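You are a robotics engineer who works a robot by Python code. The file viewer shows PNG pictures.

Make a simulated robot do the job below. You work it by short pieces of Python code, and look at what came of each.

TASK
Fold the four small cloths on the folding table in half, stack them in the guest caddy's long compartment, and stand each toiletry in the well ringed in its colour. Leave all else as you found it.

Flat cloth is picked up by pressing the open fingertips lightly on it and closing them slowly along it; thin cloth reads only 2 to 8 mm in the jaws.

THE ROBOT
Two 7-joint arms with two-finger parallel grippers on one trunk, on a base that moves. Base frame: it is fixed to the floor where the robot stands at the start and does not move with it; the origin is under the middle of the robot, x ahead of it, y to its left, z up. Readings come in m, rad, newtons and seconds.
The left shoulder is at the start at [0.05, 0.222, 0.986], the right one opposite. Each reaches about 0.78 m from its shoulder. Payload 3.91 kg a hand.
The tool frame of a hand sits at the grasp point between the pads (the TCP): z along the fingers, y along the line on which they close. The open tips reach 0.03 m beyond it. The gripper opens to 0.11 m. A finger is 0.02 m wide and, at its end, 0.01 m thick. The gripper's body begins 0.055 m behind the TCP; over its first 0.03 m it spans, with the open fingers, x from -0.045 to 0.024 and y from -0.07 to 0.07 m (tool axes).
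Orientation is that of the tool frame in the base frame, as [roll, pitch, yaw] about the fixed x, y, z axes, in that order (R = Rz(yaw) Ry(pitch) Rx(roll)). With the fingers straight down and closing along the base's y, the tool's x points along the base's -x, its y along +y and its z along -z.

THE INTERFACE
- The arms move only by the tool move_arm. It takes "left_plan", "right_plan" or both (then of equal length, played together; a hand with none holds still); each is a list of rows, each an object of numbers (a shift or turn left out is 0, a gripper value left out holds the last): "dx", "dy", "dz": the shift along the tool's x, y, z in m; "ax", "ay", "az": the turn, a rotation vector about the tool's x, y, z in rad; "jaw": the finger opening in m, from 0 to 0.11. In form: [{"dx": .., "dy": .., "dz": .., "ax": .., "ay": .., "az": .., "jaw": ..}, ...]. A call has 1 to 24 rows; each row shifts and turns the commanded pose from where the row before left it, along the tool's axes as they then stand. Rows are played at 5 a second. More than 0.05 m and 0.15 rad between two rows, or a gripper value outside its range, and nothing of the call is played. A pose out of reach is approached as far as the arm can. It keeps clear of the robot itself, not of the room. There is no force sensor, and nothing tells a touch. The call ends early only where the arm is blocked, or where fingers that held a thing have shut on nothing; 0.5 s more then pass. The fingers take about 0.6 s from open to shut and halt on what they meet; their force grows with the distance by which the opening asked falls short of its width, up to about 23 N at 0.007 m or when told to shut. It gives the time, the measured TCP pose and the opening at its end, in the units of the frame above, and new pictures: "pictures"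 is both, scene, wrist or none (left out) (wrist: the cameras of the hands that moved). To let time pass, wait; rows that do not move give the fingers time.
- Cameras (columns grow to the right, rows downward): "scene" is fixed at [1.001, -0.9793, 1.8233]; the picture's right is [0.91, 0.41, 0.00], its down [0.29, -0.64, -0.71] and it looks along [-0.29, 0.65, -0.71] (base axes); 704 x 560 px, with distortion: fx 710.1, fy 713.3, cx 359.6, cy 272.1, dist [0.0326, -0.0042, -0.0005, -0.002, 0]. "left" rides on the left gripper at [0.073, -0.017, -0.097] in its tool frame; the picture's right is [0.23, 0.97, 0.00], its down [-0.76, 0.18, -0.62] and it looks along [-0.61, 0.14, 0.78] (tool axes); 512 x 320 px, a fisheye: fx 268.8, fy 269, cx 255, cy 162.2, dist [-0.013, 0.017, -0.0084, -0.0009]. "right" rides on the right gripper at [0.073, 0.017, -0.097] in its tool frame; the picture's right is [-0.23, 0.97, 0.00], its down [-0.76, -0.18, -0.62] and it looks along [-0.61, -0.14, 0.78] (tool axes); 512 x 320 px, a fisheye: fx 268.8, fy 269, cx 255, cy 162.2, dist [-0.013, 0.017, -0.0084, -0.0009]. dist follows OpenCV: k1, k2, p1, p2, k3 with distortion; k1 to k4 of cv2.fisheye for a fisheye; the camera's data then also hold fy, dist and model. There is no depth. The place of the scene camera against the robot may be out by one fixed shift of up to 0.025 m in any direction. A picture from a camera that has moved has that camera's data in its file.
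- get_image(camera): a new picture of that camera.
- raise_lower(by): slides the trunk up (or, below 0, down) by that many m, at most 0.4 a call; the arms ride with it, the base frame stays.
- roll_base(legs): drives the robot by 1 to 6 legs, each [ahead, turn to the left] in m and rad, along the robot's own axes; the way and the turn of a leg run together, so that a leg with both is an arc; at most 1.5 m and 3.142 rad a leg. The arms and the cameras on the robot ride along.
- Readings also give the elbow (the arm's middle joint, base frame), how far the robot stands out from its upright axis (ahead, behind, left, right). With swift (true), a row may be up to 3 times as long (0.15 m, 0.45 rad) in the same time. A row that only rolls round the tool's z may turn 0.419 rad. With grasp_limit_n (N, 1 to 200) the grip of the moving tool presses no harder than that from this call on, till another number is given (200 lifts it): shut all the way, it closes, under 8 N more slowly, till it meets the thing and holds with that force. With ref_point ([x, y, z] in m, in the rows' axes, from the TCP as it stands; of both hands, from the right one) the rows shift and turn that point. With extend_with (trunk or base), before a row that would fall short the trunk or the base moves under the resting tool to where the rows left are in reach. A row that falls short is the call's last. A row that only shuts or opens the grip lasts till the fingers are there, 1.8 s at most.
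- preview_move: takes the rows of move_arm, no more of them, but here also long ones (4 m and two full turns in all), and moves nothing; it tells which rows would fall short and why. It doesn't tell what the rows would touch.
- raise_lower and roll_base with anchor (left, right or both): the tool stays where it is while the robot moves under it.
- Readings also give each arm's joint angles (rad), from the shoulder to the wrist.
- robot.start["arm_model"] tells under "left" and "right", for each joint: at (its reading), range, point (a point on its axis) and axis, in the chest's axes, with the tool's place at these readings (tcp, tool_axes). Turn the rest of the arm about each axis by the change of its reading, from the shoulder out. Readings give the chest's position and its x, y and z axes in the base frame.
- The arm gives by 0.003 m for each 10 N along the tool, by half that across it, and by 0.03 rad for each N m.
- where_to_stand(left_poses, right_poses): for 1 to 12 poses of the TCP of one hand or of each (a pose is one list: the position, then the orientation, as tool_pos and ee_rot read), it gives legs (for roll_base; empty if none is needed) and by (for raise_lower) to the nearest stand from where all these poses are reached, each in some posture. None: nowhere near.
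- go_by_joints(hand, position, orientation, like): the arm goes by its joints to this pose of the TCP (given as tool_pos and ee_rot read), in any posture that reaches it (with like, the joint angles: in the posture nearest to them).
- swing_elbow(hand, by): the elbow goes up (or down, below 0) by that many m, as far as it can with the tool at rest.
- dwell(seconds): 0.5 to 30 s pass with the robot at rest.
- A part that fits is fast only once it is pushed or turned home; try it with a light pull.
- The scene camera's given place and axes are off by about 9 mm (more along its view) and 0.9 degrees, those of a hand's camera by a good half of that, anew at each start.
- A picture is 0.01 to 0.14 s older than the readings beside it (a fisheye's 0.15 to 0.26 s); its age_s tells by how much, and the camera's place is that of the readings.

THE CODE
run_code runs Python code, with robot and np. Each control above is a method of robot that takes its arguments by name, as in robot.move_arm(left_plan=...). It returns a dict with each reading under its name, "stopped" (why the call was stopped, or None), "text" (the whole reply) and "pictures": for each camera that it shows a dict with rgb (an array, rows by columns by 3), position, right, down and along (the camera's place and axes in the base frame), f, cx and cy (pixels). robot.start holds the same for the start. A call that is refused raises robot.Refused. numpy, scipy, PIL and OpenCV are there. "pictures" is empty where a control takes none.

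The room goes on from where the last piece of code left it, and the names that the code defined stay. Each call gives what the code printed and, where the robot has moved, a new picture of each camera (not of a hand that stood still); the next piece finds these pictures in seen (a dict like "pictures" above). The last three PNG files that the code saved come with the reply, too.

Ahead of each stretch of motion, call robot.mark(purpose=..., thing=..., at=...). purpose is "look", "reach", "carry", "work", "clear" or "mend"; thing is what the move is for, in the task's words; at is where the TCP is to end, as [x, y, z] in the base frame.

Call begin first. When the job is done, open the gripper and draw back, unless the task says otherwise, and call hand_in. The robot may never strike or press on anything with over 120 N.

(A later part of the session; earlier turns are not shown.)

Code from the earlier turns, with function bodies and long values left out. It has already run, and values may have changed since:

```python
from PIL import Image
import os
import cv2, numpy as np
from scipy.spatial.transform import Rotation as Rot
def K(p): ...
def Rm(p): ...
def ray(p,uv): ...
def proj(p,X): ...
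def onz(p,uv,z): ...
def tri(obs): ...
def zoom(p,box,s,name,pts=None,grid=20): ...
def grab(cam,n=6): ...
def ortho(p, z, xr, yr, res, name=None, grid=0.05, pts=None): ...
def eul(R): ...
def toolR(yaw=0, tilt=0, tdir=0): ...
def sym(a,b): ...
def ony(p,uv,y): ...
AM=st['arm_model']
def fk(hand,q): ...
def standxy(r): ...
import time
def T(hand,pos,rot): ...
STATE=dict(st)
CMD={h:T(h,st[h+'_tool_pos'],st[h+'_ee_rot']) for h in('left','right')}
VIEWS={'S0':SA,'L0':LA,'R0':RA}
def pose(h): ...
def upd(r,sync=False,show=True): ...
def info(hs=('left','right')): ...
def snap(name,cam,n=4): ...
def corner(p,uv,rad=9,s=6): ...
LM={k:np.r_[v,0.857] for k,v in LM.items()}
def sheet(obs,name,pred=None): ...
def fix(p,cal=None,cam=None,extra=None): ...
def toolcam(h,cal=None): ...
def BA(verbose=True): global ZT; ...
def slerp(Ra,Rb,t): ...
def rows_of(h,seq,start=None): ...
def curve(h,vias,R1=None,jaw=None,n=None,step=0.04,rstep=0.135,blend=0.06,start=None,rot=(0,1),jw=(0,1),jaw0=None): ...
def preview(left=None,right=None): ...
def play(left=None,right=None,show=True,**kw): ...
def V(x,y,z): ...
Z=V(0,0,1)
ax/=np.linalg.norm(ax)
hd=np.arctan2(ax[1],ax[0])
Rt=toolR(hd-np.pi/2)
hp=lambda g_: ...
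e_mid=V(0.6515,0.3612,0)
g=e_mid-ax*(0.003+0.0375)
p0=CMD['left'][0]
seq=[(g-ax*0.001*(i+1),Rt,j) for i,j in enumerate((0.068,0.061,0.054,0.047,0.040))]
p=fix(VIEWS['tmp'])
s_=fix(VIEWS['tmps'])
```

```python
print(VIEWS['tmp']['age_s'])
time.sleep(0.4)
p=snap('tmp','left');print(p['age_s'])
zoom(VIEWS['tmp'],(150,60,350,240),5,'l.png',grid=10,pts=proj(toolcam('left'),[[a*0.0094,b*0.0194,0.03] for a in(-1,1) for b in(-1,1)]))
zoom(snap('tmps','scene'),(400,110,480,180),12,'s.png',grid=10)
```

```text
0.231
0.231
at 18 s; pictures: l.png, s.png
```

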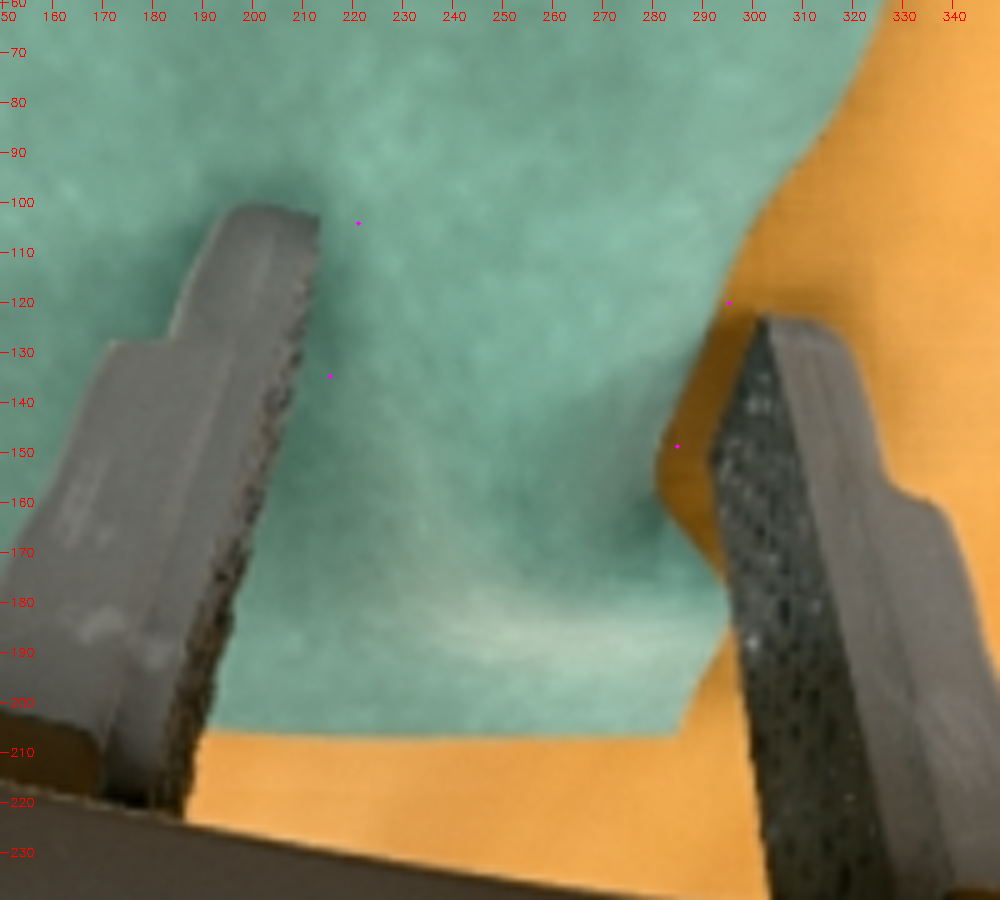

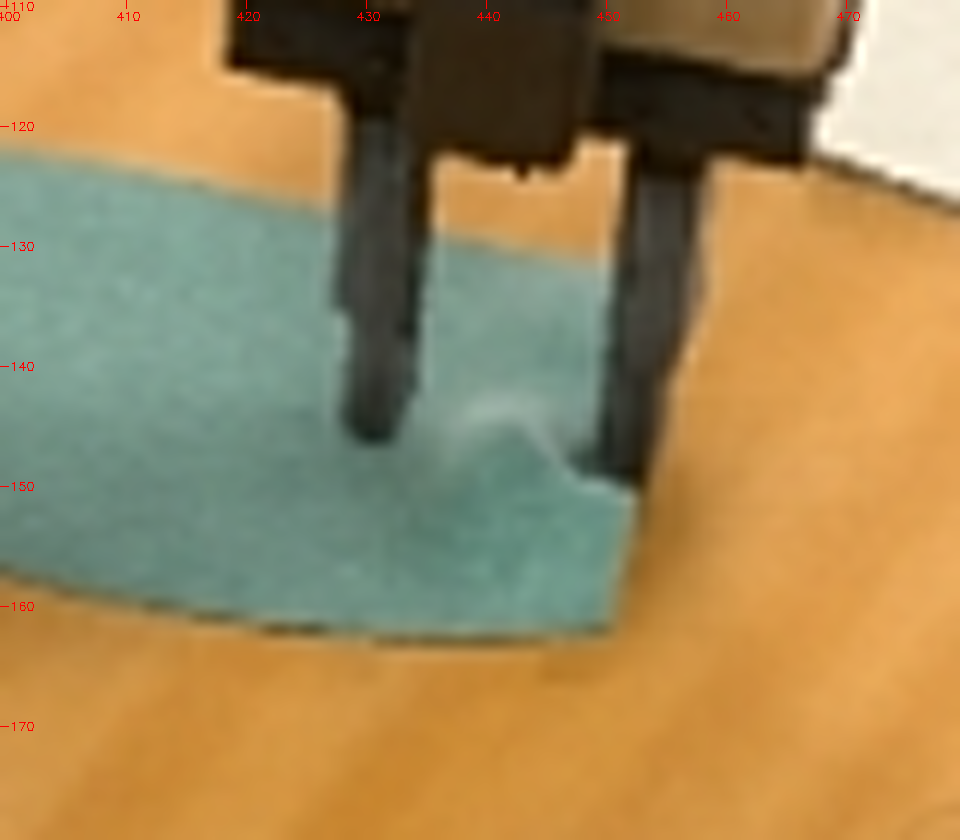

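```python
g=CMD['left'][0].copy();lat=np.cross(Z,ax)
seq=[(g-lat*0.0014*(i+1),Rt,j) for i,j in enumerate((0.033,0.026,0.019,0.012,0.0))]
seq+=[(seq[-1][0],Rt,0.0)]*2
r=play(seq)
p=snap('tmp','left');zoom(p,(0,0,512,320),3,'l.png')
zoom(snap('tmps','scene'),(350,90,510,190),8,'s.png')
```

```text
t 19.8 stopped None base [0.1116, -0.0159, -0.348] chest [0.1126, -0.0195, 1.0872]
  left [0.6077 0.3489 0.8811] err mm [ 0.7 -0.5  2.1] rot [ 0.002  0.006 -0.   ] gap 0.0027 q [-0.307, 1.412, 0.394, 1.716, 1.431, -1.681, -1.042] elb [0.34, 0.449, 1.044]
at 20 s; pictures: scene, left, l.png, s.png
```

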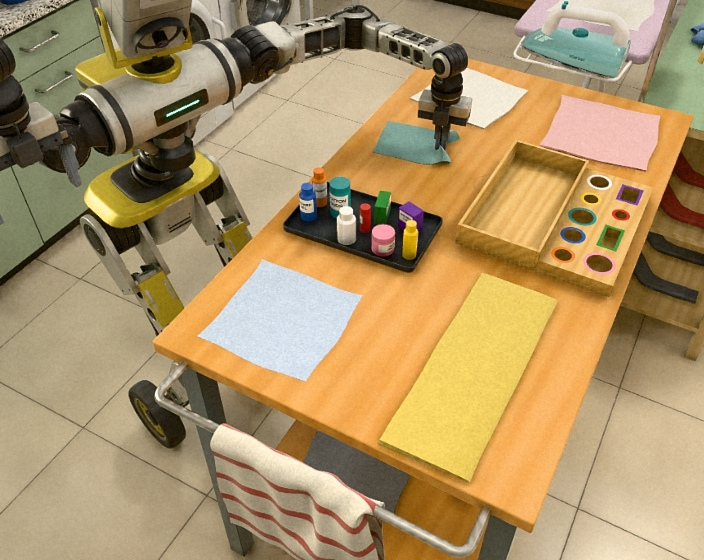

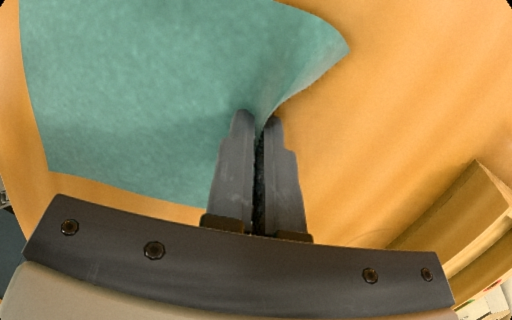

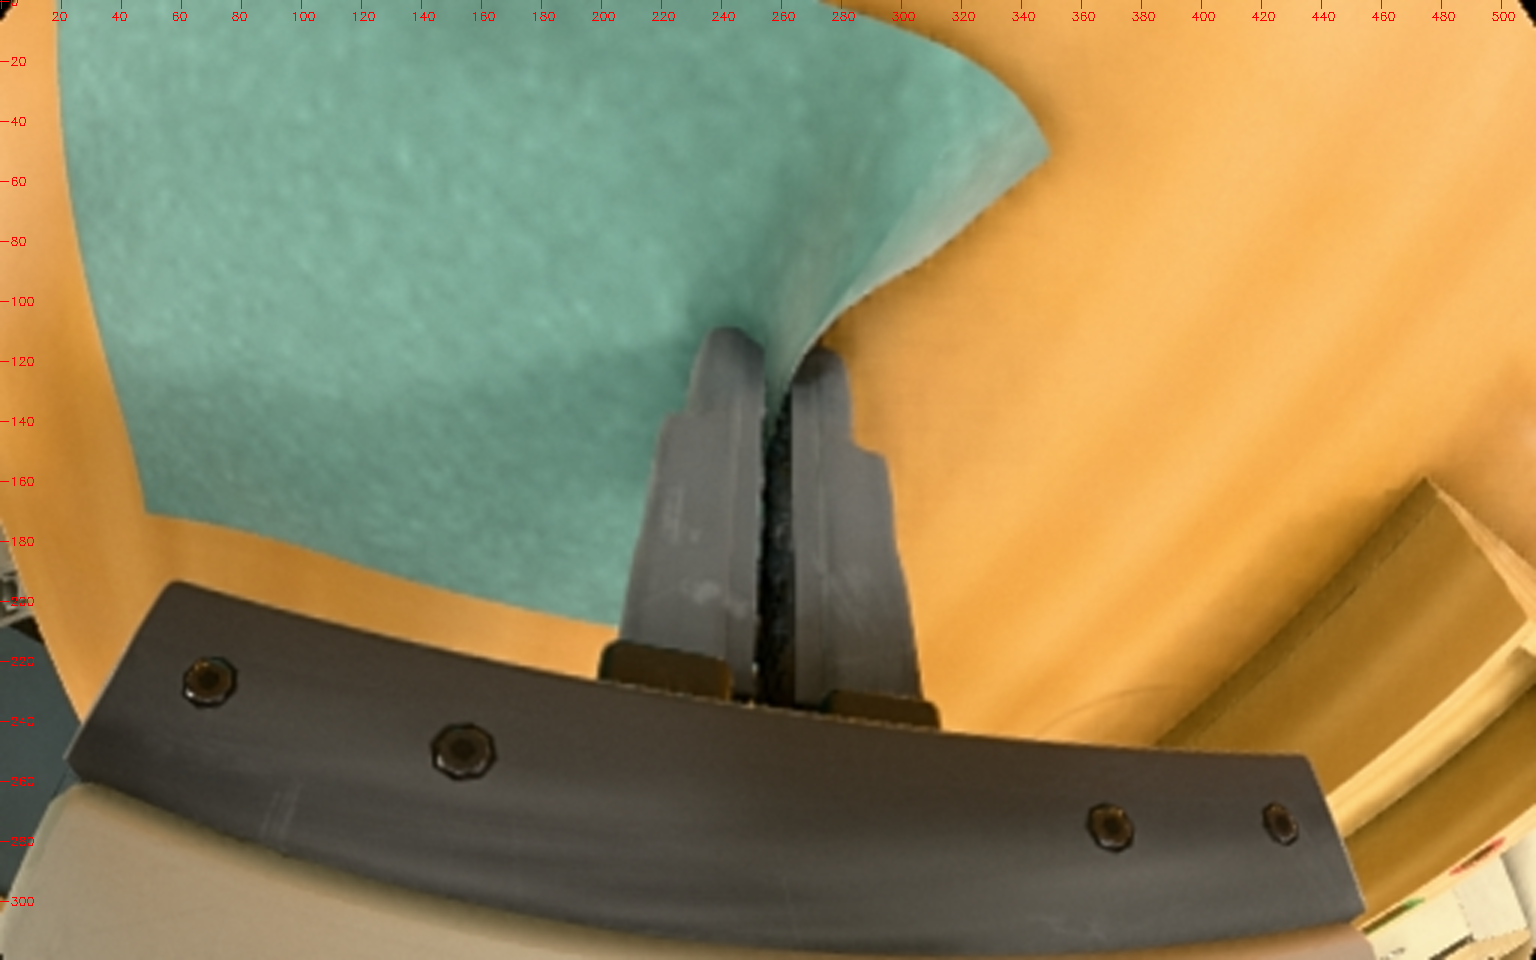

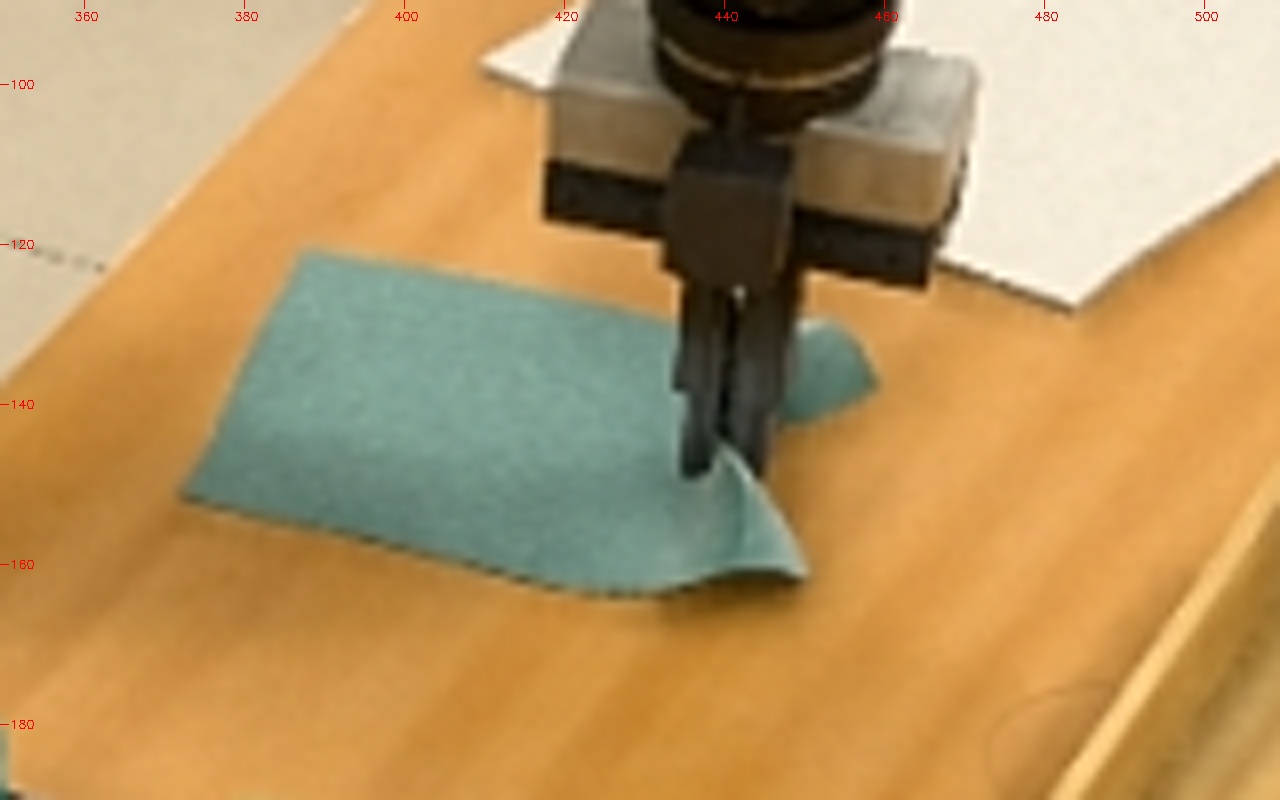

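```python
s_=fix(VIEWS['tmps'])
c1=onz(s_,corner(VIEWS['tmps'],(372,151.5)),0.849)[0];c2=onz(s_,corner(VIEWS['tmps'],(387.5,120.5)),0.849)[0];print(c1,c2)
near=(c1+c2)/2
tip0=pose('left')[0]-Z*0.03;print('D',(tip0-near)@ax,(tip0-near)@lat)
def tipseq(tips,Rs,j=None): return [(np.array(t)-R[:,2]*0.03,R,j) for t,R in zip(tips,Rs)]
def arcpt(t,a,b,H):
    return a+(b-a)*(1-np.cos(np.pi*t))/2+Z*H*np.sin(np.pi*t)
tipE=near+ax*0.042+lat*((tip0-near)@lat)*0.5;tipE[2]=0.851+0.016
ts=np.linspace(0,1,13)[1:]
LEAN=0.5
FS=tipseq([arcpt(t,tip0,tipE,0.062) for t in ts],[toolR(hd-np.pi/2,LEAN*t,hd) for t in ts])
preview(FS)
r=play(FS[:7])
p=snap('tmp','left');zoom(p,(0,0,512,320),3,'l.png')
zoom(snap('tmps','scene'),(350,80,510,180),8,'s.png')
```

```text
[0.4713 0.2678 0.849 ] [0.4536 0.4006 0.849 ]
D 0.14597836307194406 -0.0006940523316944281
preview: every row is in reach
t 21.7 stopped None base [0.1116, -0.0159, -0.348] chest [0.113, -0.0192, 1.0853]
  left [0.5338 0.3411 0.9505] err mm [-0.2 -0.2  0.8] rot [-0.003 -0.    -0.   ] gap 0.0027 q [-0.681, 1.087, 1.154, 2.215, 1.309, -1.876, -0.972] elb [0.26, 0.453, 0.985]
at 22 s; pictures: scene, left, l.png, s.png
```

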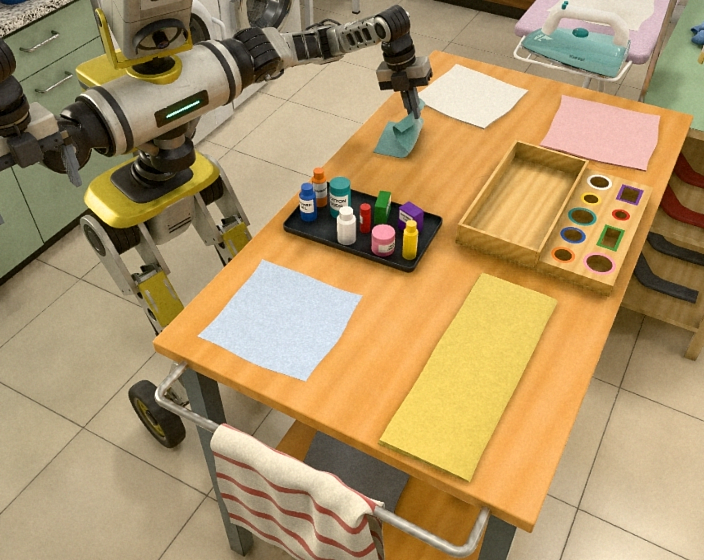

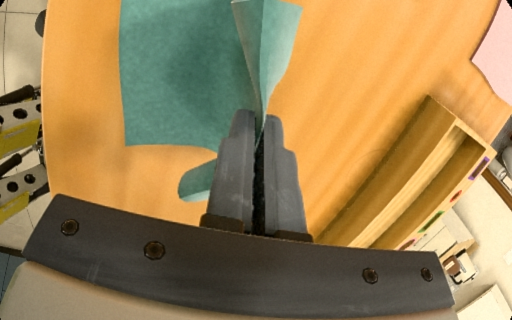

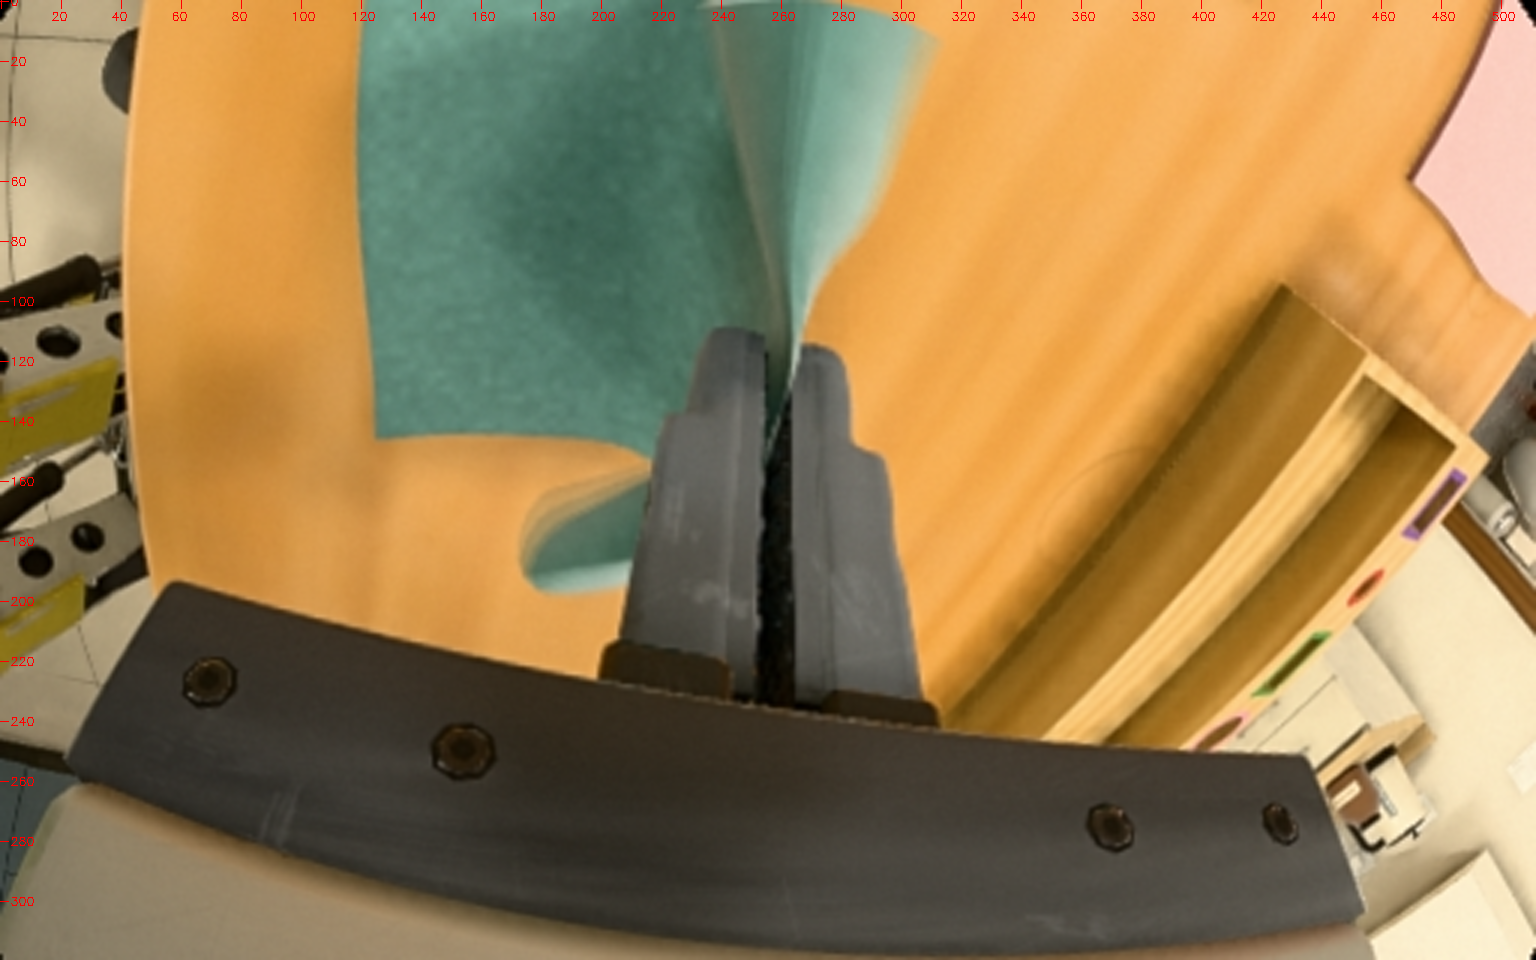

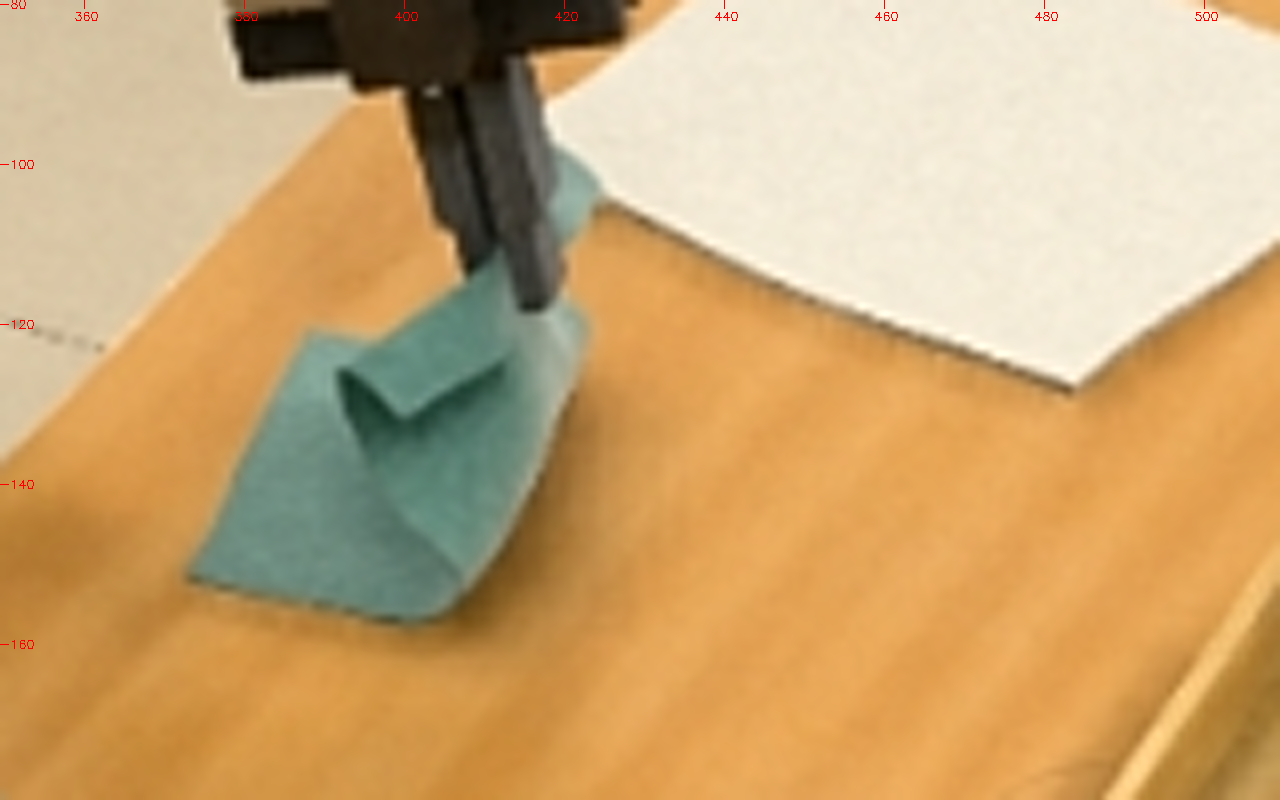

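```python
r=play(FS[7:]+[FS[-1]])
p=snap('tmp','left');zoom(p,(0,0,512,320),3,'l.png')
zoom(snap('tmps','scene'),(340,80,500,180),8,'s.png')
```

```text
t 24.8 stopped None base [0.1116, -0.0159, -0.348] chest [0.1129, -0.0193, 1.0859]
  left [0.4897 0.3359 0.8932] err mm [-0.3 -0.9 -0.1] rot [-0.002 -0.001 -0.001] gap 0.0027 q [-0.803, 0.674, 1.131, 2.487, 1.025, -1.628, -1.115] elb [0.158, 0.413, 0.926]
at 25 s; pictures: scene, left, l.png, s.png
```

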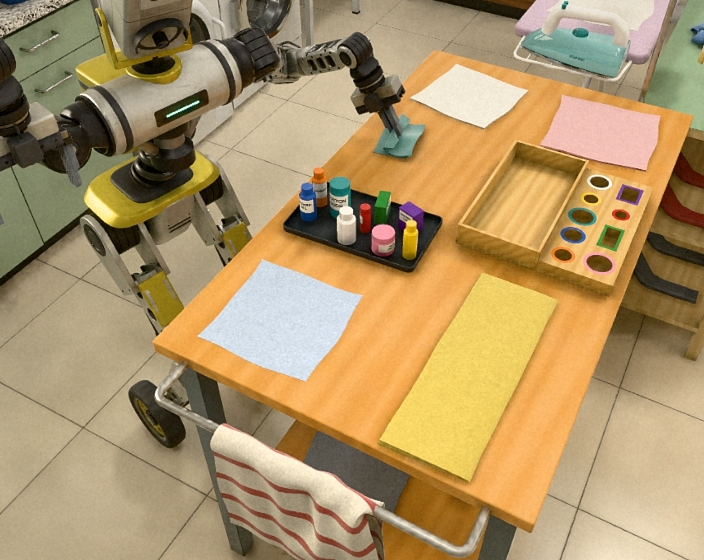

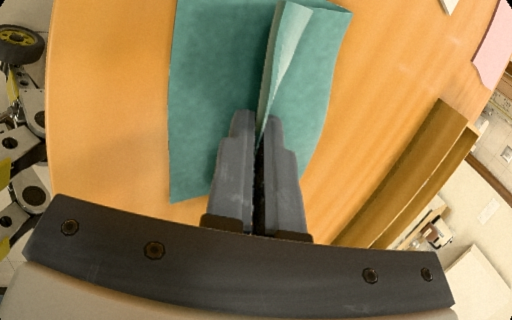

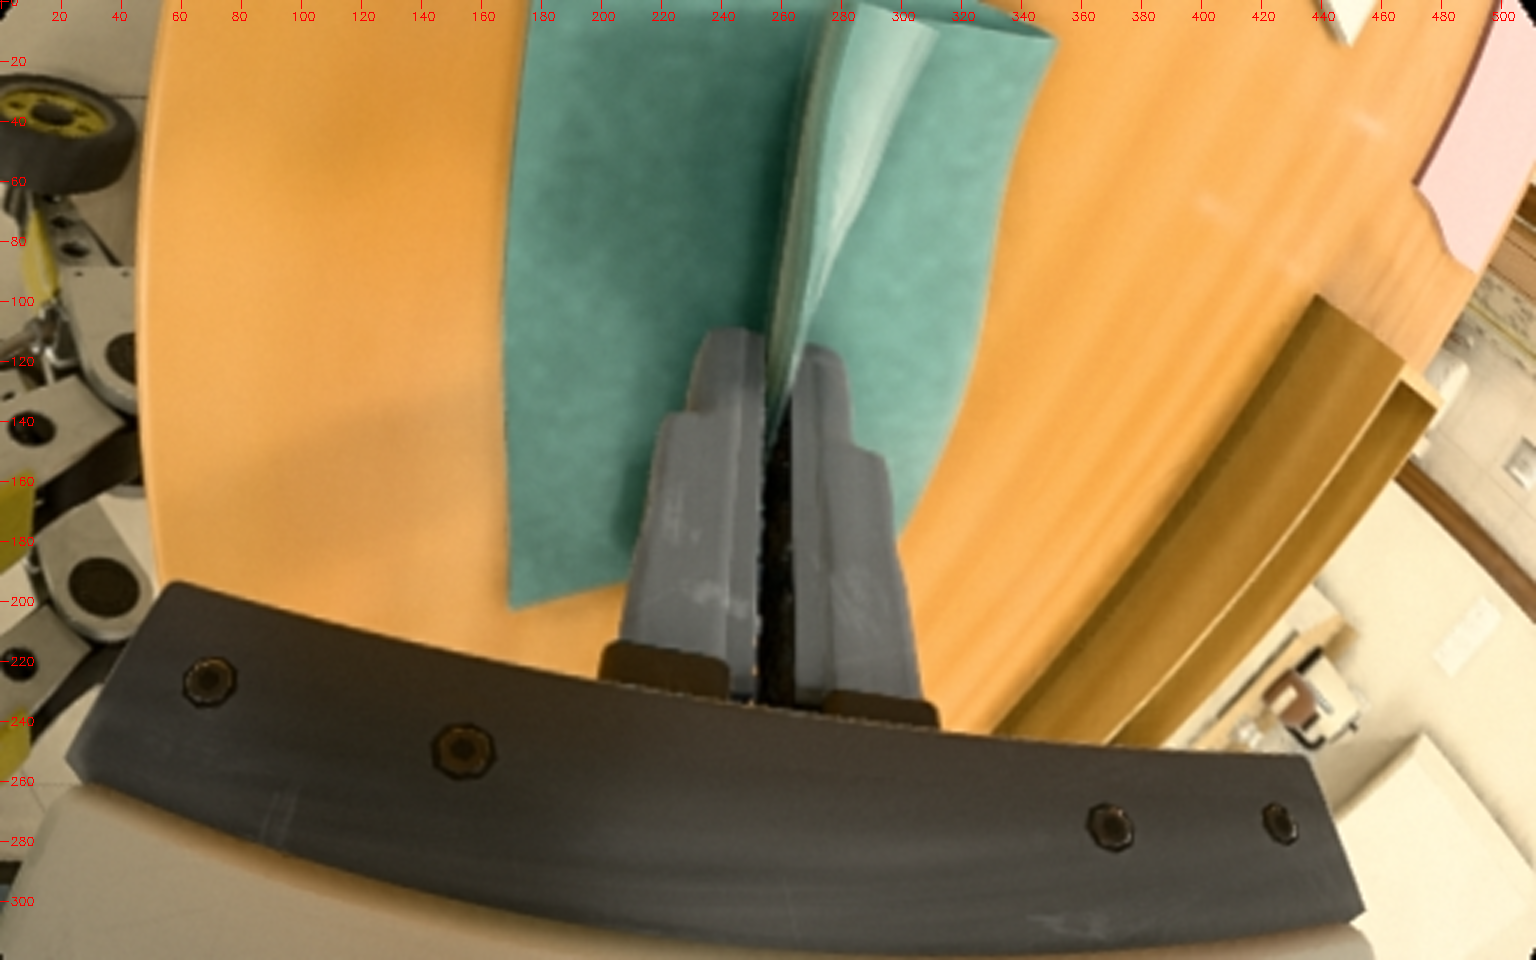

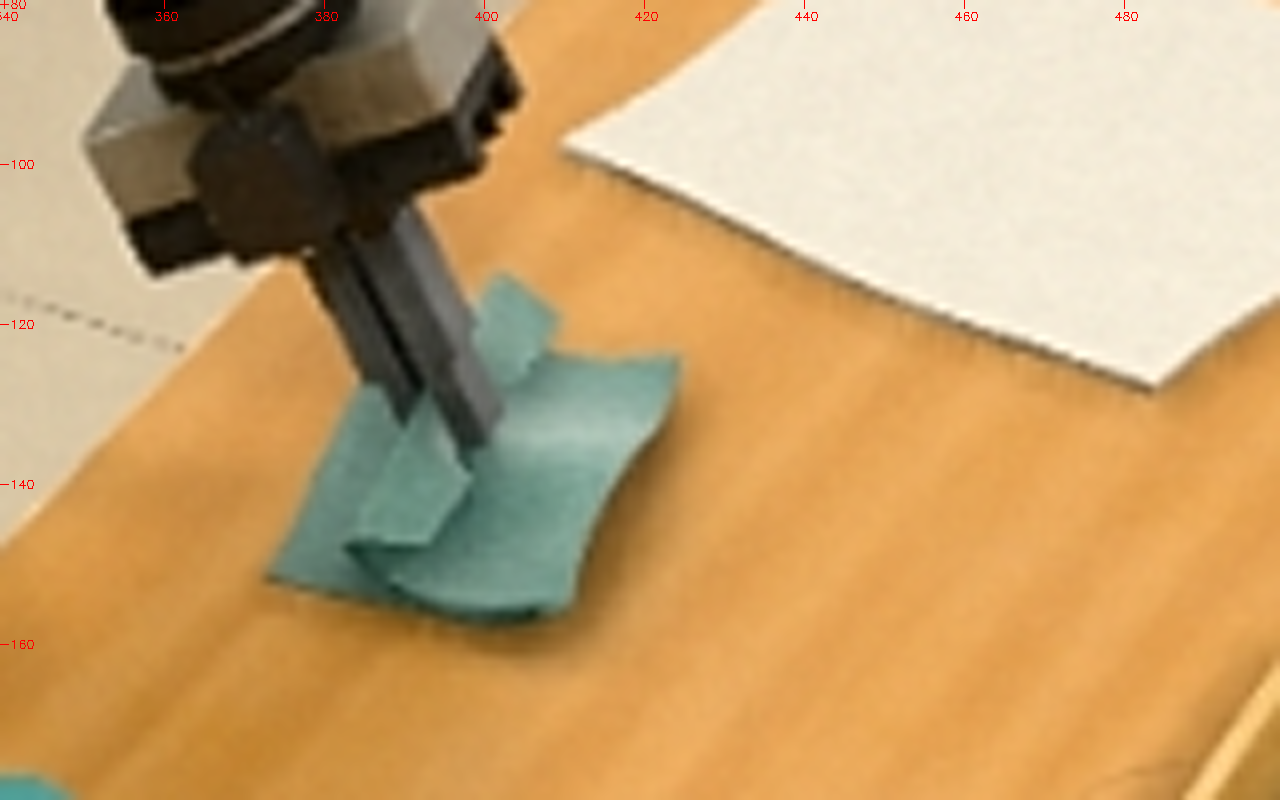

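```python
p0,R0_=CMD['left']
robot.mark(purpose='clear',thing='teal cloth',at=[0.53,0.30,1.02])
seq=[(p0+Z*0.004,R0_,0.02),(p0+Z*0.012,slerp(R0_,Rt,0.15),0.045),(p0+Z*0.028+ax*0.004,slerp(R0_,Rt,0.35),0.065),(p0+Z*0.06+ax*0.014,slerp(R0_,Rt,0.6),0.075),(p0+Z*0.095+ax*0.028-lat*0.012,slerp(R0_,Rt,0.85),0.075),(p0+Z*0.12+ax*0.038-lat*0.03,Rt,0.075)]
seq+=[seq[-1]]
preview(seq)
r=play(seq)
p=snap('tmp','left');zoom(p,(0,0,512,320),3,'l.png')
zoom(snap('tmps','scene'),(340,80,500,180),8,'s.png')
```

```text
preview: every row is in reach
t 26.8 stopped None base [0.1116, -0.0159, -0.348] chest [0.1129, -0.0192, 1.0868]
  left [0.531  0.3103 1.0138] err mm [ 0.1 -0.6  0.5] rot [-0.005  0.001  0.001] gap 0.0752 q [-1.112, 1.435, 1.578, 2.012, 1.728, -2.011, -0.778] elb [0.318, 0.459, 1.078]
at 27 s; pictures: scene, left, l.png, s.png
```

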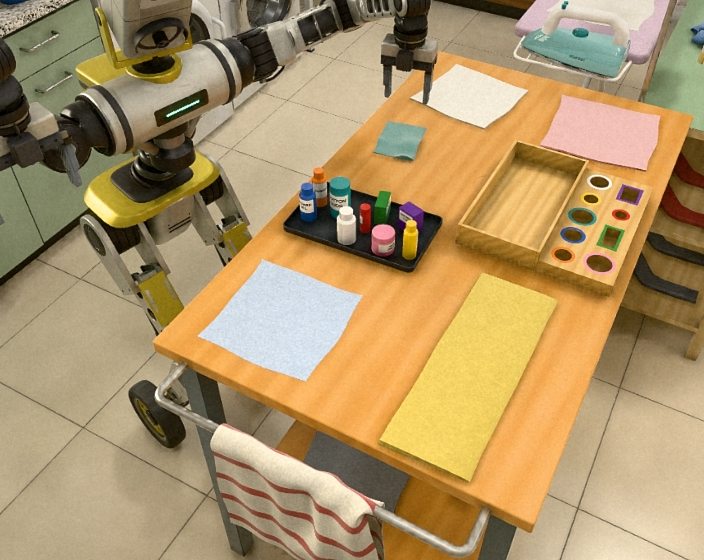

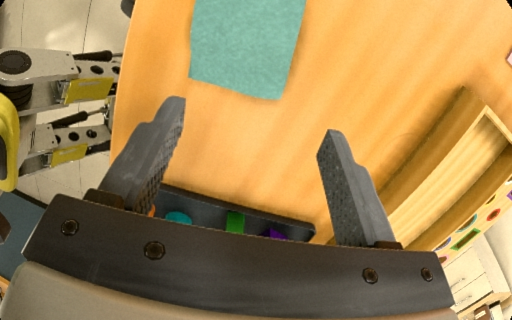

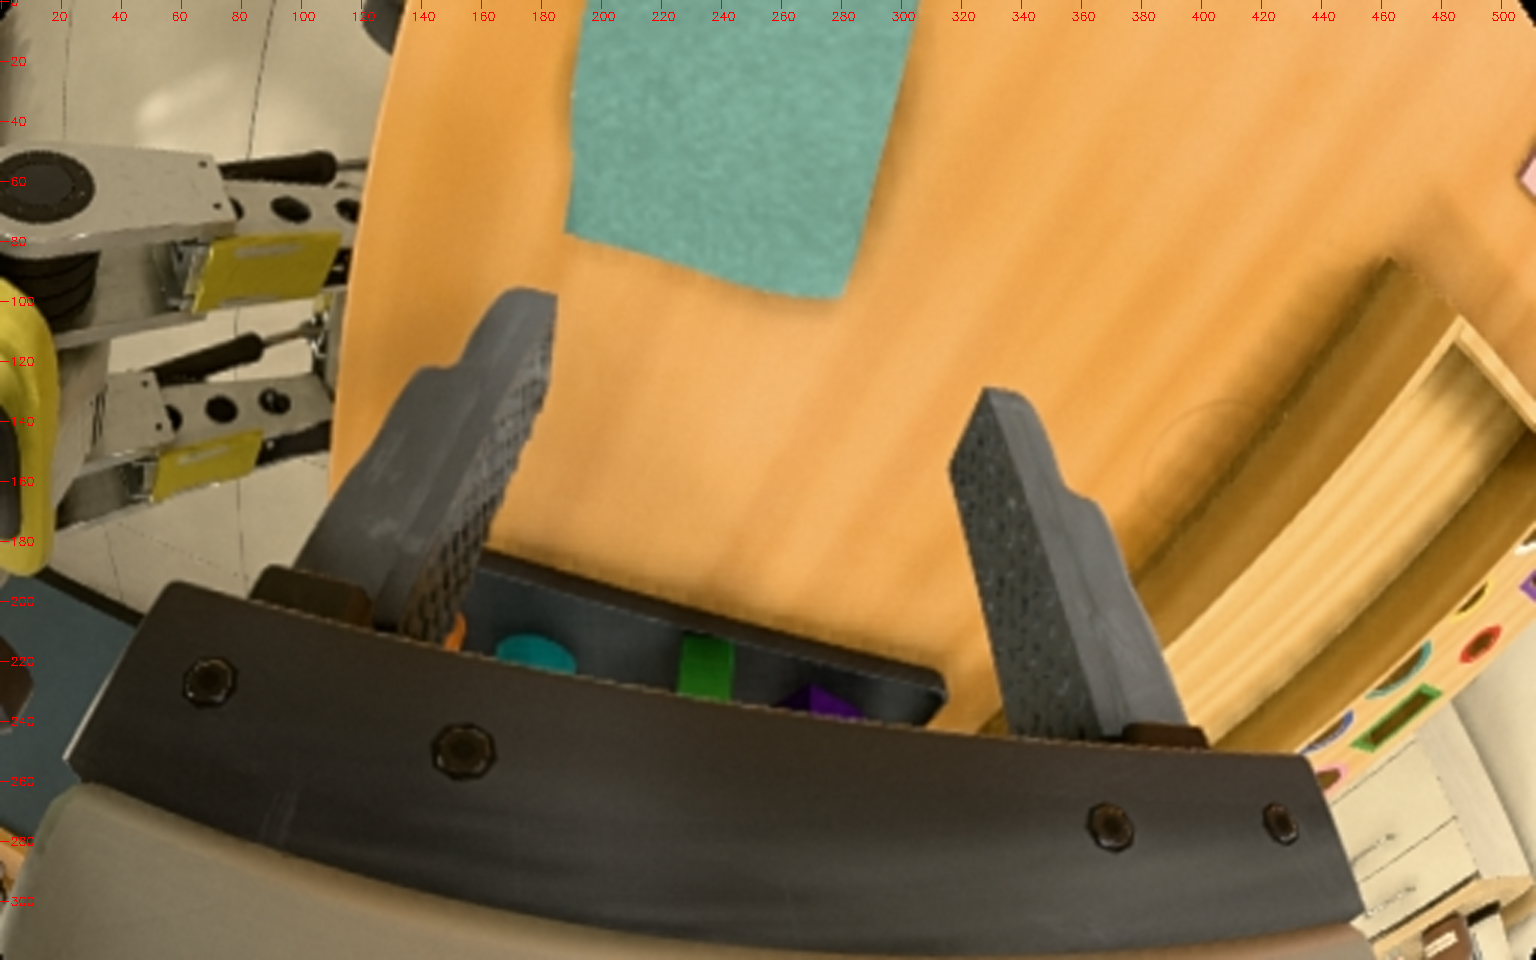

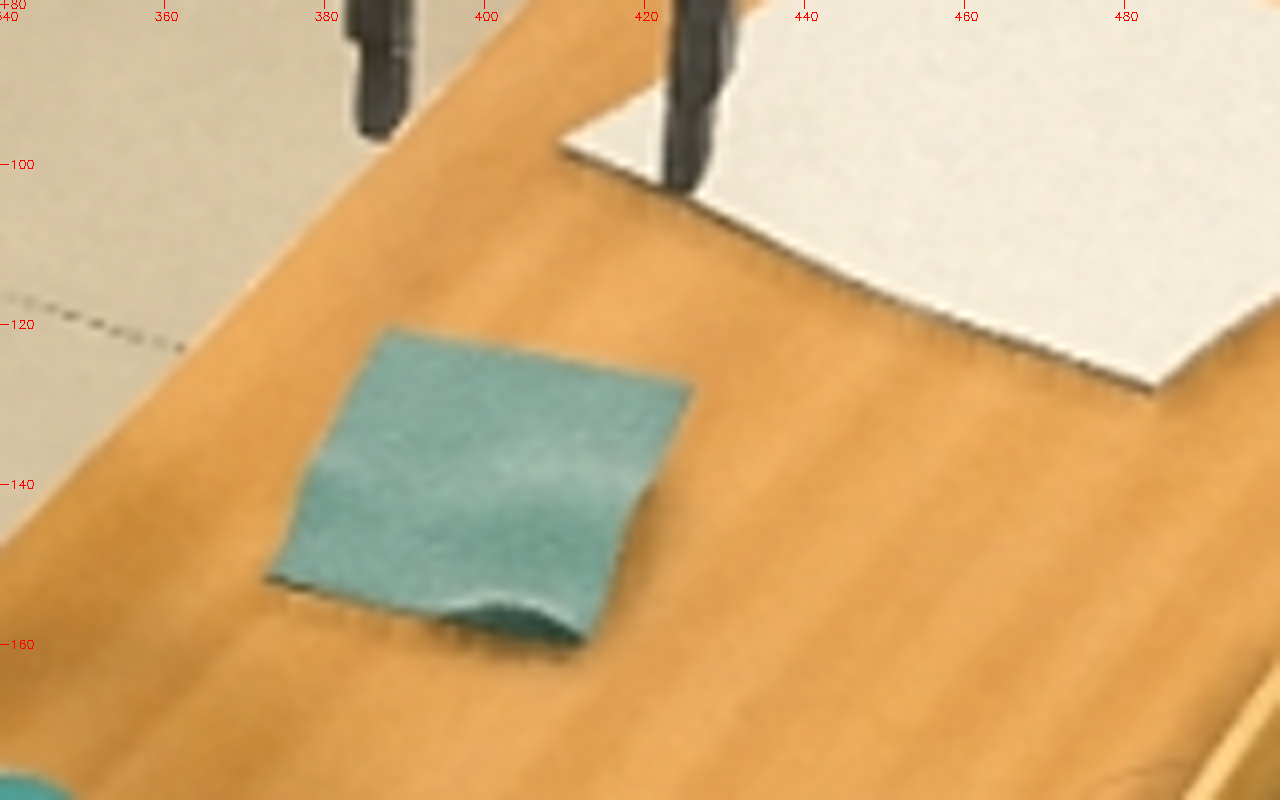

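```python
ZPRIOR=(0.850,0.0006);s=BA()
for k in LM: print(k,LM[k])
ortho(fix(VIEWS['tmps']),0.853,(0.40,0.62),(0.22,0.46),0.0004,'a.png',grid=0.02);
ortho(fix(VIEWS['tmp']),0.853,(0.40,0.62),(0.22,0.46),0.0004,'b.png',grid=0.02);
Image.fromarray(np.hstack([np.array(Image.open('a.png')),np.array(Image.open('b.png'))])).save('ab.png');os.remove('a.png');os.remove('b.png')
ZC=0.8813
a_=(LM['b1']+LM['b4'])/2;b_=(LM['b2']+LM['b3'])/2
ax=a_-b_;ax[2]=0;print(np.linalg.norm(ax));ax/=np.linalg.norm(ax);hd=np.arctan2(ax[1],ax[0]);print(np.degrees(hd))
Rb=toolR(hd+np.pi/2)
g=a_+ax*(0.005+0.002-0.0375);g[2]=ZC-0.0023;print(g)
CMD['right']=(pose('right')[0],toolR(-0.3437))
seqA=curve('right',[g+Z*0.14,g+Z*0.035],Rb,jaw=0.075,rot=(0,0.9))
tip0=g-Z*0.03;tipE=b_+ax*0.04;tipE[2]=0.867
FS=tipseq([arcpt(t,tip0,tipE,0.075) for t in ts],[toolR(hd+np.pi/2,0.4*t,hd) for t in ts])
preview(right=seqA+[(g,Rb,None)]+FS);
```

```text
scene [ 0.0033  0.0074 -0.0003 -0.0019 -0.0026 -0.0045]
left [ 0.0023 -0.002   0.0047 -0.0016 -0.0127 -0.0106]
right [ 0.0032  0.0052 -0.0047 -0.0011  0.0026 -0.004 ]
zt 0.8495353511434448 +- 0.000613682861284898 w 0.009362114120119018 tz 0.028658561523601057 rms 0.5849170712495267 sd left [0.0005 0.0007 0.0007 0.0023 0.0026 0.0021]
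[('L3', 't1', array([-1.1, -0.1])), ('left', 'tips', array([ 0.6, -0.4, -0. ,  0.9, -0. , -0.4, -0.2, -0.3])), ('right', 'tips', array([-0.1,  0.1, -0. ,  0.3,  0.4,  0.5, -0.2, -1. ]))]
t1 [0.4619 0.2721 0.8506]
t2 [0.4457 0.4084 0.8502]
t3 [0.6405 0.4291 0.8501]
t4 [0.6558 0.2928 0.8498]
w1 [0.4636 0.5193 0.8505]
w2 [0.5145 0.7338 0.8506]
w3 [0.7289 0.6818 0.8506]
w4 [0.678  0.4662 0.8516]
b1 [ 0.4107 -0.3648  0.8506]
b2 [ 0.4169 -0.1472  0.8503]
b3 [ 0.6369 -0.1534  0.8503]
b4 [ 0.6302 -0.3721  0.8505]
p1 [0.8149 0.4542 0.8528]
p2 [0.8115 0.6936 0.8525]
p3 [1.0532 0.6955 0.8522]
p4 [1.0567 0.4548 0.8525]
0.21824246801936742
-91.68691233868557
[ 0.5214 -0.338   0.879 ]
preview: right hand would fall short: row 11, 12, 13, 14, 15, 16, 17, 18, 19, 20, 21, 22, 23, 24 (row 11: joint 1, 2 at its end (1 is at the shoulder); short by 0.02 m and 0.017 rad; another posture of the arm reaches the last pose; with extend_with the robot looks for a place from which the rows are in reach)
at 27 s; pictures: scene, ab.png
```

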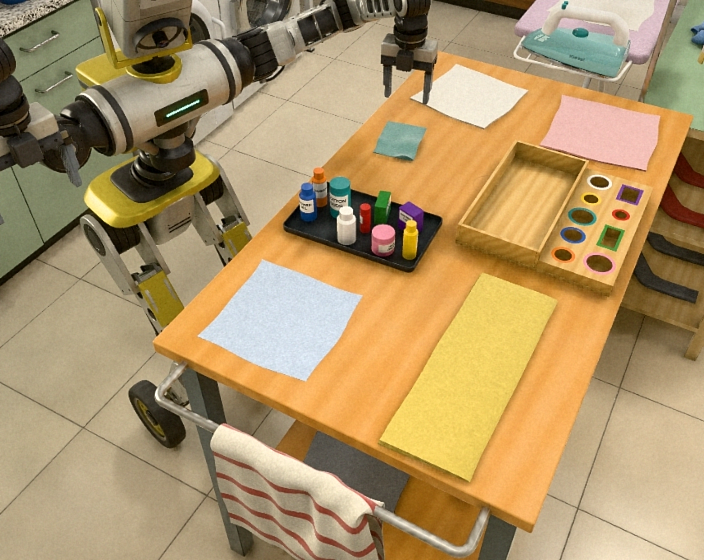

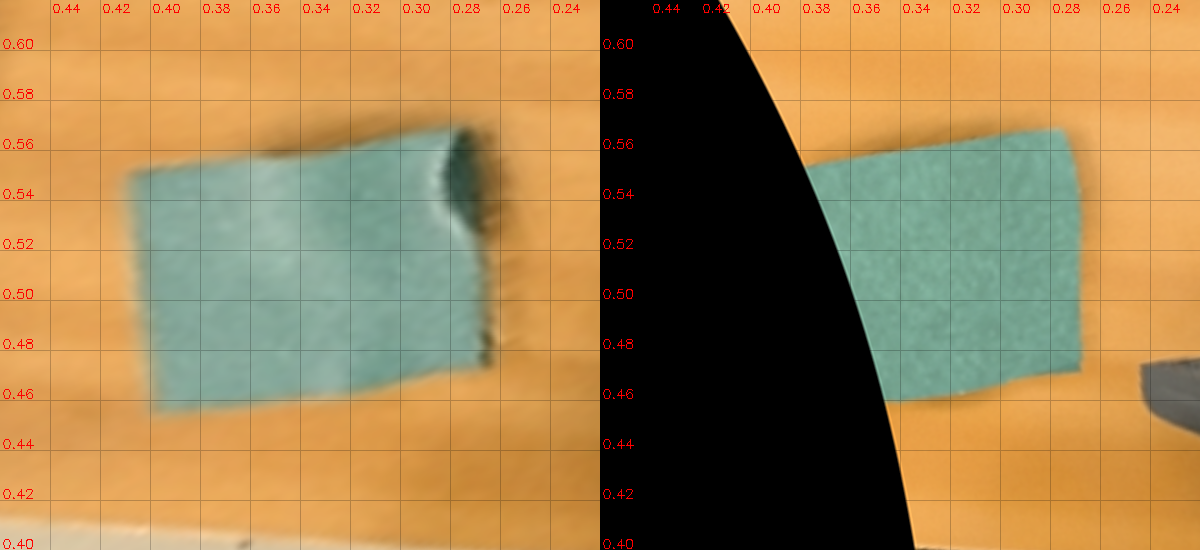

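```python
AXS={h:np.array(AM[h]['axis'])/np.linalg.norm(AM[h]['axis'],axis=1,keepdims=True) for h in AM}
PTS={h:np.array(AM[h]['point']) for h in AM};Q0={h:np.array(AM[h]['at']) for h in AM};RNG={h:np.array(AM[h]['range']) for h in AM}
def rod(a,t):
    Kk=np.array([[0,-a[2],a[1]],[a[2],0,-a[0]],[-a[1],a[0],0]]);return np.eye(3)+np.sin(t)*Kk+(1-np.cos(t))*Kk@Kk
def fkj(h,q):
    R=np.eye(3);t=np.zeros(3);P=[];A=[]
    for i in range(7):
        P.append(R@PTS[h][i]+t);A.append(R@AXS[h][i])
        Ri=rod(AXS[h][i],q[i]-Q0[h][i]);t=R@(PTS[h][i]-Ri@PTS[h][i])+t;R=R@Ri
    p=R@np.array(AM[h]['tcp'])+t;P=np.array(P);A=np.array(A)
    J=np.vstack([np.cross(A,p-P).T,A.T])
    return p,R@np.array(AM[h]['tool_axes']).T,P,J
def chest():
    return np.array(STATE['chest position']),np.array(STATE['chest axes'])
def chestof(x,y,hdg,z): return V(x,y,z),Rot.from_euler('z',hdg).as_matrix()
def ik(h,p,R,q0,ch=None,it=60,marg=0.02):
    c,C=ch or chest();p=C.T@(p-c);R=C.T@R;q=np.array(q0,float)
    for _ in range(it):
        pp,RR,P,J=fkj(h,q);e=np.r_[p-pp,0.3*Rot.from_matrix(R@RR.T).as_rotvec()]
        if np.linalg.norm(e)<2e-4: break
        Jw=J*np.r_[1,1,1,.3,.3,.3][:,None];free=np.ones(7)
        for _2 in range(3):
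            Jf=Jw*free;dq=Jf.T@np.linalg.solve(Jf@Jf.T+1e-4*np.eye(6),e)
            bad=((q>=RNG[h][:,1]-marg-1e-9)&(dq>0))|((q<=RNG[h][:,0]+marg+1e-9)&(dq<0))
            if not bad.any(): break
            free[bad]=0
        dq*=min(1,0.3/np.abs(dq).max()) if np.abs(dq).max()>0 else 1
        q=np.clip(q+dq,RNG[h][:,0]+marg,RNG[h][:,1]-marg)
    return q,np.linalg.norm(e),C@P[3]+c
def margin(h,q): return np.minimum(q-RNG[h][:,0],RNG[h][:,1]-q)
def sols(h,p,R,ch=None,n=60,seed=0):
    rs=np.random.RandomState(seed);out=[]
    for i in range(n):
        q,e,el=ik(h,p,R,rs.uniform(RNG[h][:,0],RNG[h][:,1]),ch)
        if e<1e-3: out.append((q,el))
    return out
print(np.array(STATE['chest axes']), fkj('left',STATE['left_joint angles'])[0], chest()[1].T@(pose('left')[0]-chest()[0]), chest()[1]@(pose('left')[0]-chest()[0]))
```

```text
[[ 0.9414 -0.3372  0.0001]
 [ 0.3372  0.9414 -0.0001]
 [ 0.      0.0001  1.    ]] [ 0.2824  0.4512 -0.0729] [ 0.5047  0.1692 -0.073 ] [ 0.2825  0.4512 -0.073 ]
at 27 s; pictures: none, as the robot has not moved
```

```python
def chest():
    return np.array(STATE['chest position']),np.array(STATE['chest axes']).T
def track(h,seq,q0,ch=None):
    q=np.array(q0,float);out=[]
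    for p,R,_ in seq:
        q,e,el=ik(h,p,R,q,ch);out.append((q.copy(),e,el))
    return out
qr=np.array(STATE['right_joint angles'])
for q,e,el in track('right',seqA+[(g,Rb,None)]+FS,qr)[::2]: print(q.round(2),round(e,4),el.round(3))
S_=sols('right',g+Z*0.035,Rb,n=150)
S_.sort(key=lambda s:np.abs(s[0]-qr).max())
for q,el in S_[::2]:
    tr=track('right',[(g,Rb,None)]+FS,q)
    if el[2]>1.0: print(q.round(2),el.round(2),'d',np.abs(q-qr).max().round(2),'err',max(t[1] for t in tr).round(4),'m',min(margin('right',t[0]).min() for t in tr).round(2))
```

```text
[ 0.17  2.24  0.38  1.86 -0.74  1.82 -2.69] 0.0 [-0.005 -0.456  1.278]
[-0.03  2.33  0.45  1.87 -0.74  1.64 -2.7 ] 0.0 [ 0.037 -0.452  1.297]
[-0.25  2.45  0.52  1.83 -0.73  1.47 -2.71] 0.0 [ 0.095 -0.443  1.31 ]
[-0.51  2.55  0.66  1.72 -0.77  1.38 -2.69] 0.0 [ 0.161 -0.439  1.3  ]
[-0.91  2.55  1.05  1.56 -1.04  1.48 -2.58] 0.0 [ 0.23  -0.459  1.236]
[-1.13  2.55  1.18  1.55 -1.21  1.44 -2.57] 0.0066 [ 0.256 -0.468  1.189]
[-1.13  2.55  1.01  1.62 -1.21  1.24 -2.59] 0.016 [ 0.256 -0.469  1.186]
[-1.13  2.55  0.98  1.66 -1.25  1.21 -2.55] 0.0237 [ 0.256 -0.469  1.185]
[-1.13  2.55  1.12  1.7  -1.31  1.35 -2.45] 0.0307 [ 0.256 -0.468  1.188]
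[-1.13  2.55  1.23  1.78 -1.36  1.44 -2.35] 0.0521 [ 0.256 -0.467  1.19 ]
[-1.13  2.55  1.28  1.87 -1.39  1.47 -2.25] 0.0826 [ 0.255 -0.467  1.191]
[-1.13  2.55  1.27  1.96 -1.43  1.44 -2.17] 0.1148 [ 0.255 -0.467  1.191]
[-1.13  2.55  1.21  2.02 -1.49  1.39 -2.11] 0.1422 [ 0.256 -0.467  1.19 ]
[ 1.39  0.6  -1.25  1.55 -1.73  1.78 -2.54] [ 0.27 -0.47  1.05] d 1.62 err 0.0 m 0.02
[ 1.28  0.56 -1.09  1.55 -1.83  1.88 -2.56] [ 0.28 -0.47  1.02] d 1.66 err 0.0002 m 0.02
[ 1.61  0.63 -1.56  1.55 -1.54  1.6  -2.53] [ 0.27 -0.48  1.1 ] d 1.91 err 0.0 m 0.21
[ 1.74  0.62 -1.75  1.55 -1.43  1.49 -2.54] [ 0.27 -0.48  1.13] d 2.1 err 0.0 m 0.33
[ 1.83  0.6  -1.89  1.55 -1.35  1.41 -2.55] [ 0.27 -0.47  1.15] d 2.24 err 0.0 m 0.39
[ 2.03  0.51 -2.19  1.55 -1.14  1.23 -2.62] [ 0.27 -0.45  1.19] d 2.54 err 0.0 m 0.29
[ 2.11  0.45 -2.33  1.55 -1.03  1.14 -2.67] [ 0.27 -0.44  1.22] d 2.68 err 0.0 m 0.21
[ 2.18  0.38 -2.46  1.55 -0.9   1.05 -2.73] [ 0.28 -0.42  1.24] d 2.81 err 0.0 m 0.08
[ 2.2   0.35 -2.51  1.55  2.29 -1.03  0.38] [ 0.28 -0.41  1.24] d 3.08 err 0.0 m 0.03
[ 2.2   0.36 -2.5   1.55  2.28 -1.03  0.39] [ 0.28 -0.41  1.24] d 3.08 err 0.0 m 0.04
[ 2.17  0.4  -2.43  1.55  2.22 -1.07  0.42] [ 0.28 -0.42  1.23] d 3.12 err 0.0 m 0.11
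[ 2.    0.53 -2.15  1.55  1.97 -1.25  0.54] [ 0.27 -0.46  1.19] d 3.23 err 0.0 m 0.31
[ 1.79  0.61 -1.84  1.55  1.76 -1.44  0.59] [ 0.27 -0.47  1.14] d 3.33 err 0.0 m 0.39
[ 1.55  0.62 -1.48  1.55  1.55 -1.64  0.61] [ 0.27 -0.48  1.08] d 3.54 err 0.0 m 0.15
[ 1.49  0.62 -1.4   1.55  1.5  -1.69  0.61] [ 0.27 -0.48  1.07] d 3.59 err 0.0 m 0.1
[ 1.39  0.6  -1.25  1.55  1.41 -1.78  0.6 ] [ 0.27 -0.47  1.05] d 3.68 err 0.0 m 0.02
[ 1.28  0.56 -1.09  1.55  1.31 -1.88  0.58] [ 0.28 -0.46  1.02] d 3.78 err 0.0002 m 0.02
[ 1.24  0.54 -1.03  1.55  1.26 -1.92  0.56] [ 0.28 -0.46  1.01] d 3.82 err 0.0002 m 0.02
[ 1.23  0.53 -1.    1.55  1.24 -1.94  0.56] [ 0.28 -0.46  1.01] d 3.83 err 0.0002 m 0.02
[ 1.21  0.52 -0.98  1.55  1.23 -1.95  0.55] [ 0.28 -0.46  1.  ] d 3.85 err 0.0002 m 0.02
[ 1.2   0.51 -0.96  1.55  1.21 -1.96  0.55] [ 0.28 -0.45  1.  ] d 3.86 err 0.0002 m 0.02
at 27 s; pictures: none, as the robot has not moved
```

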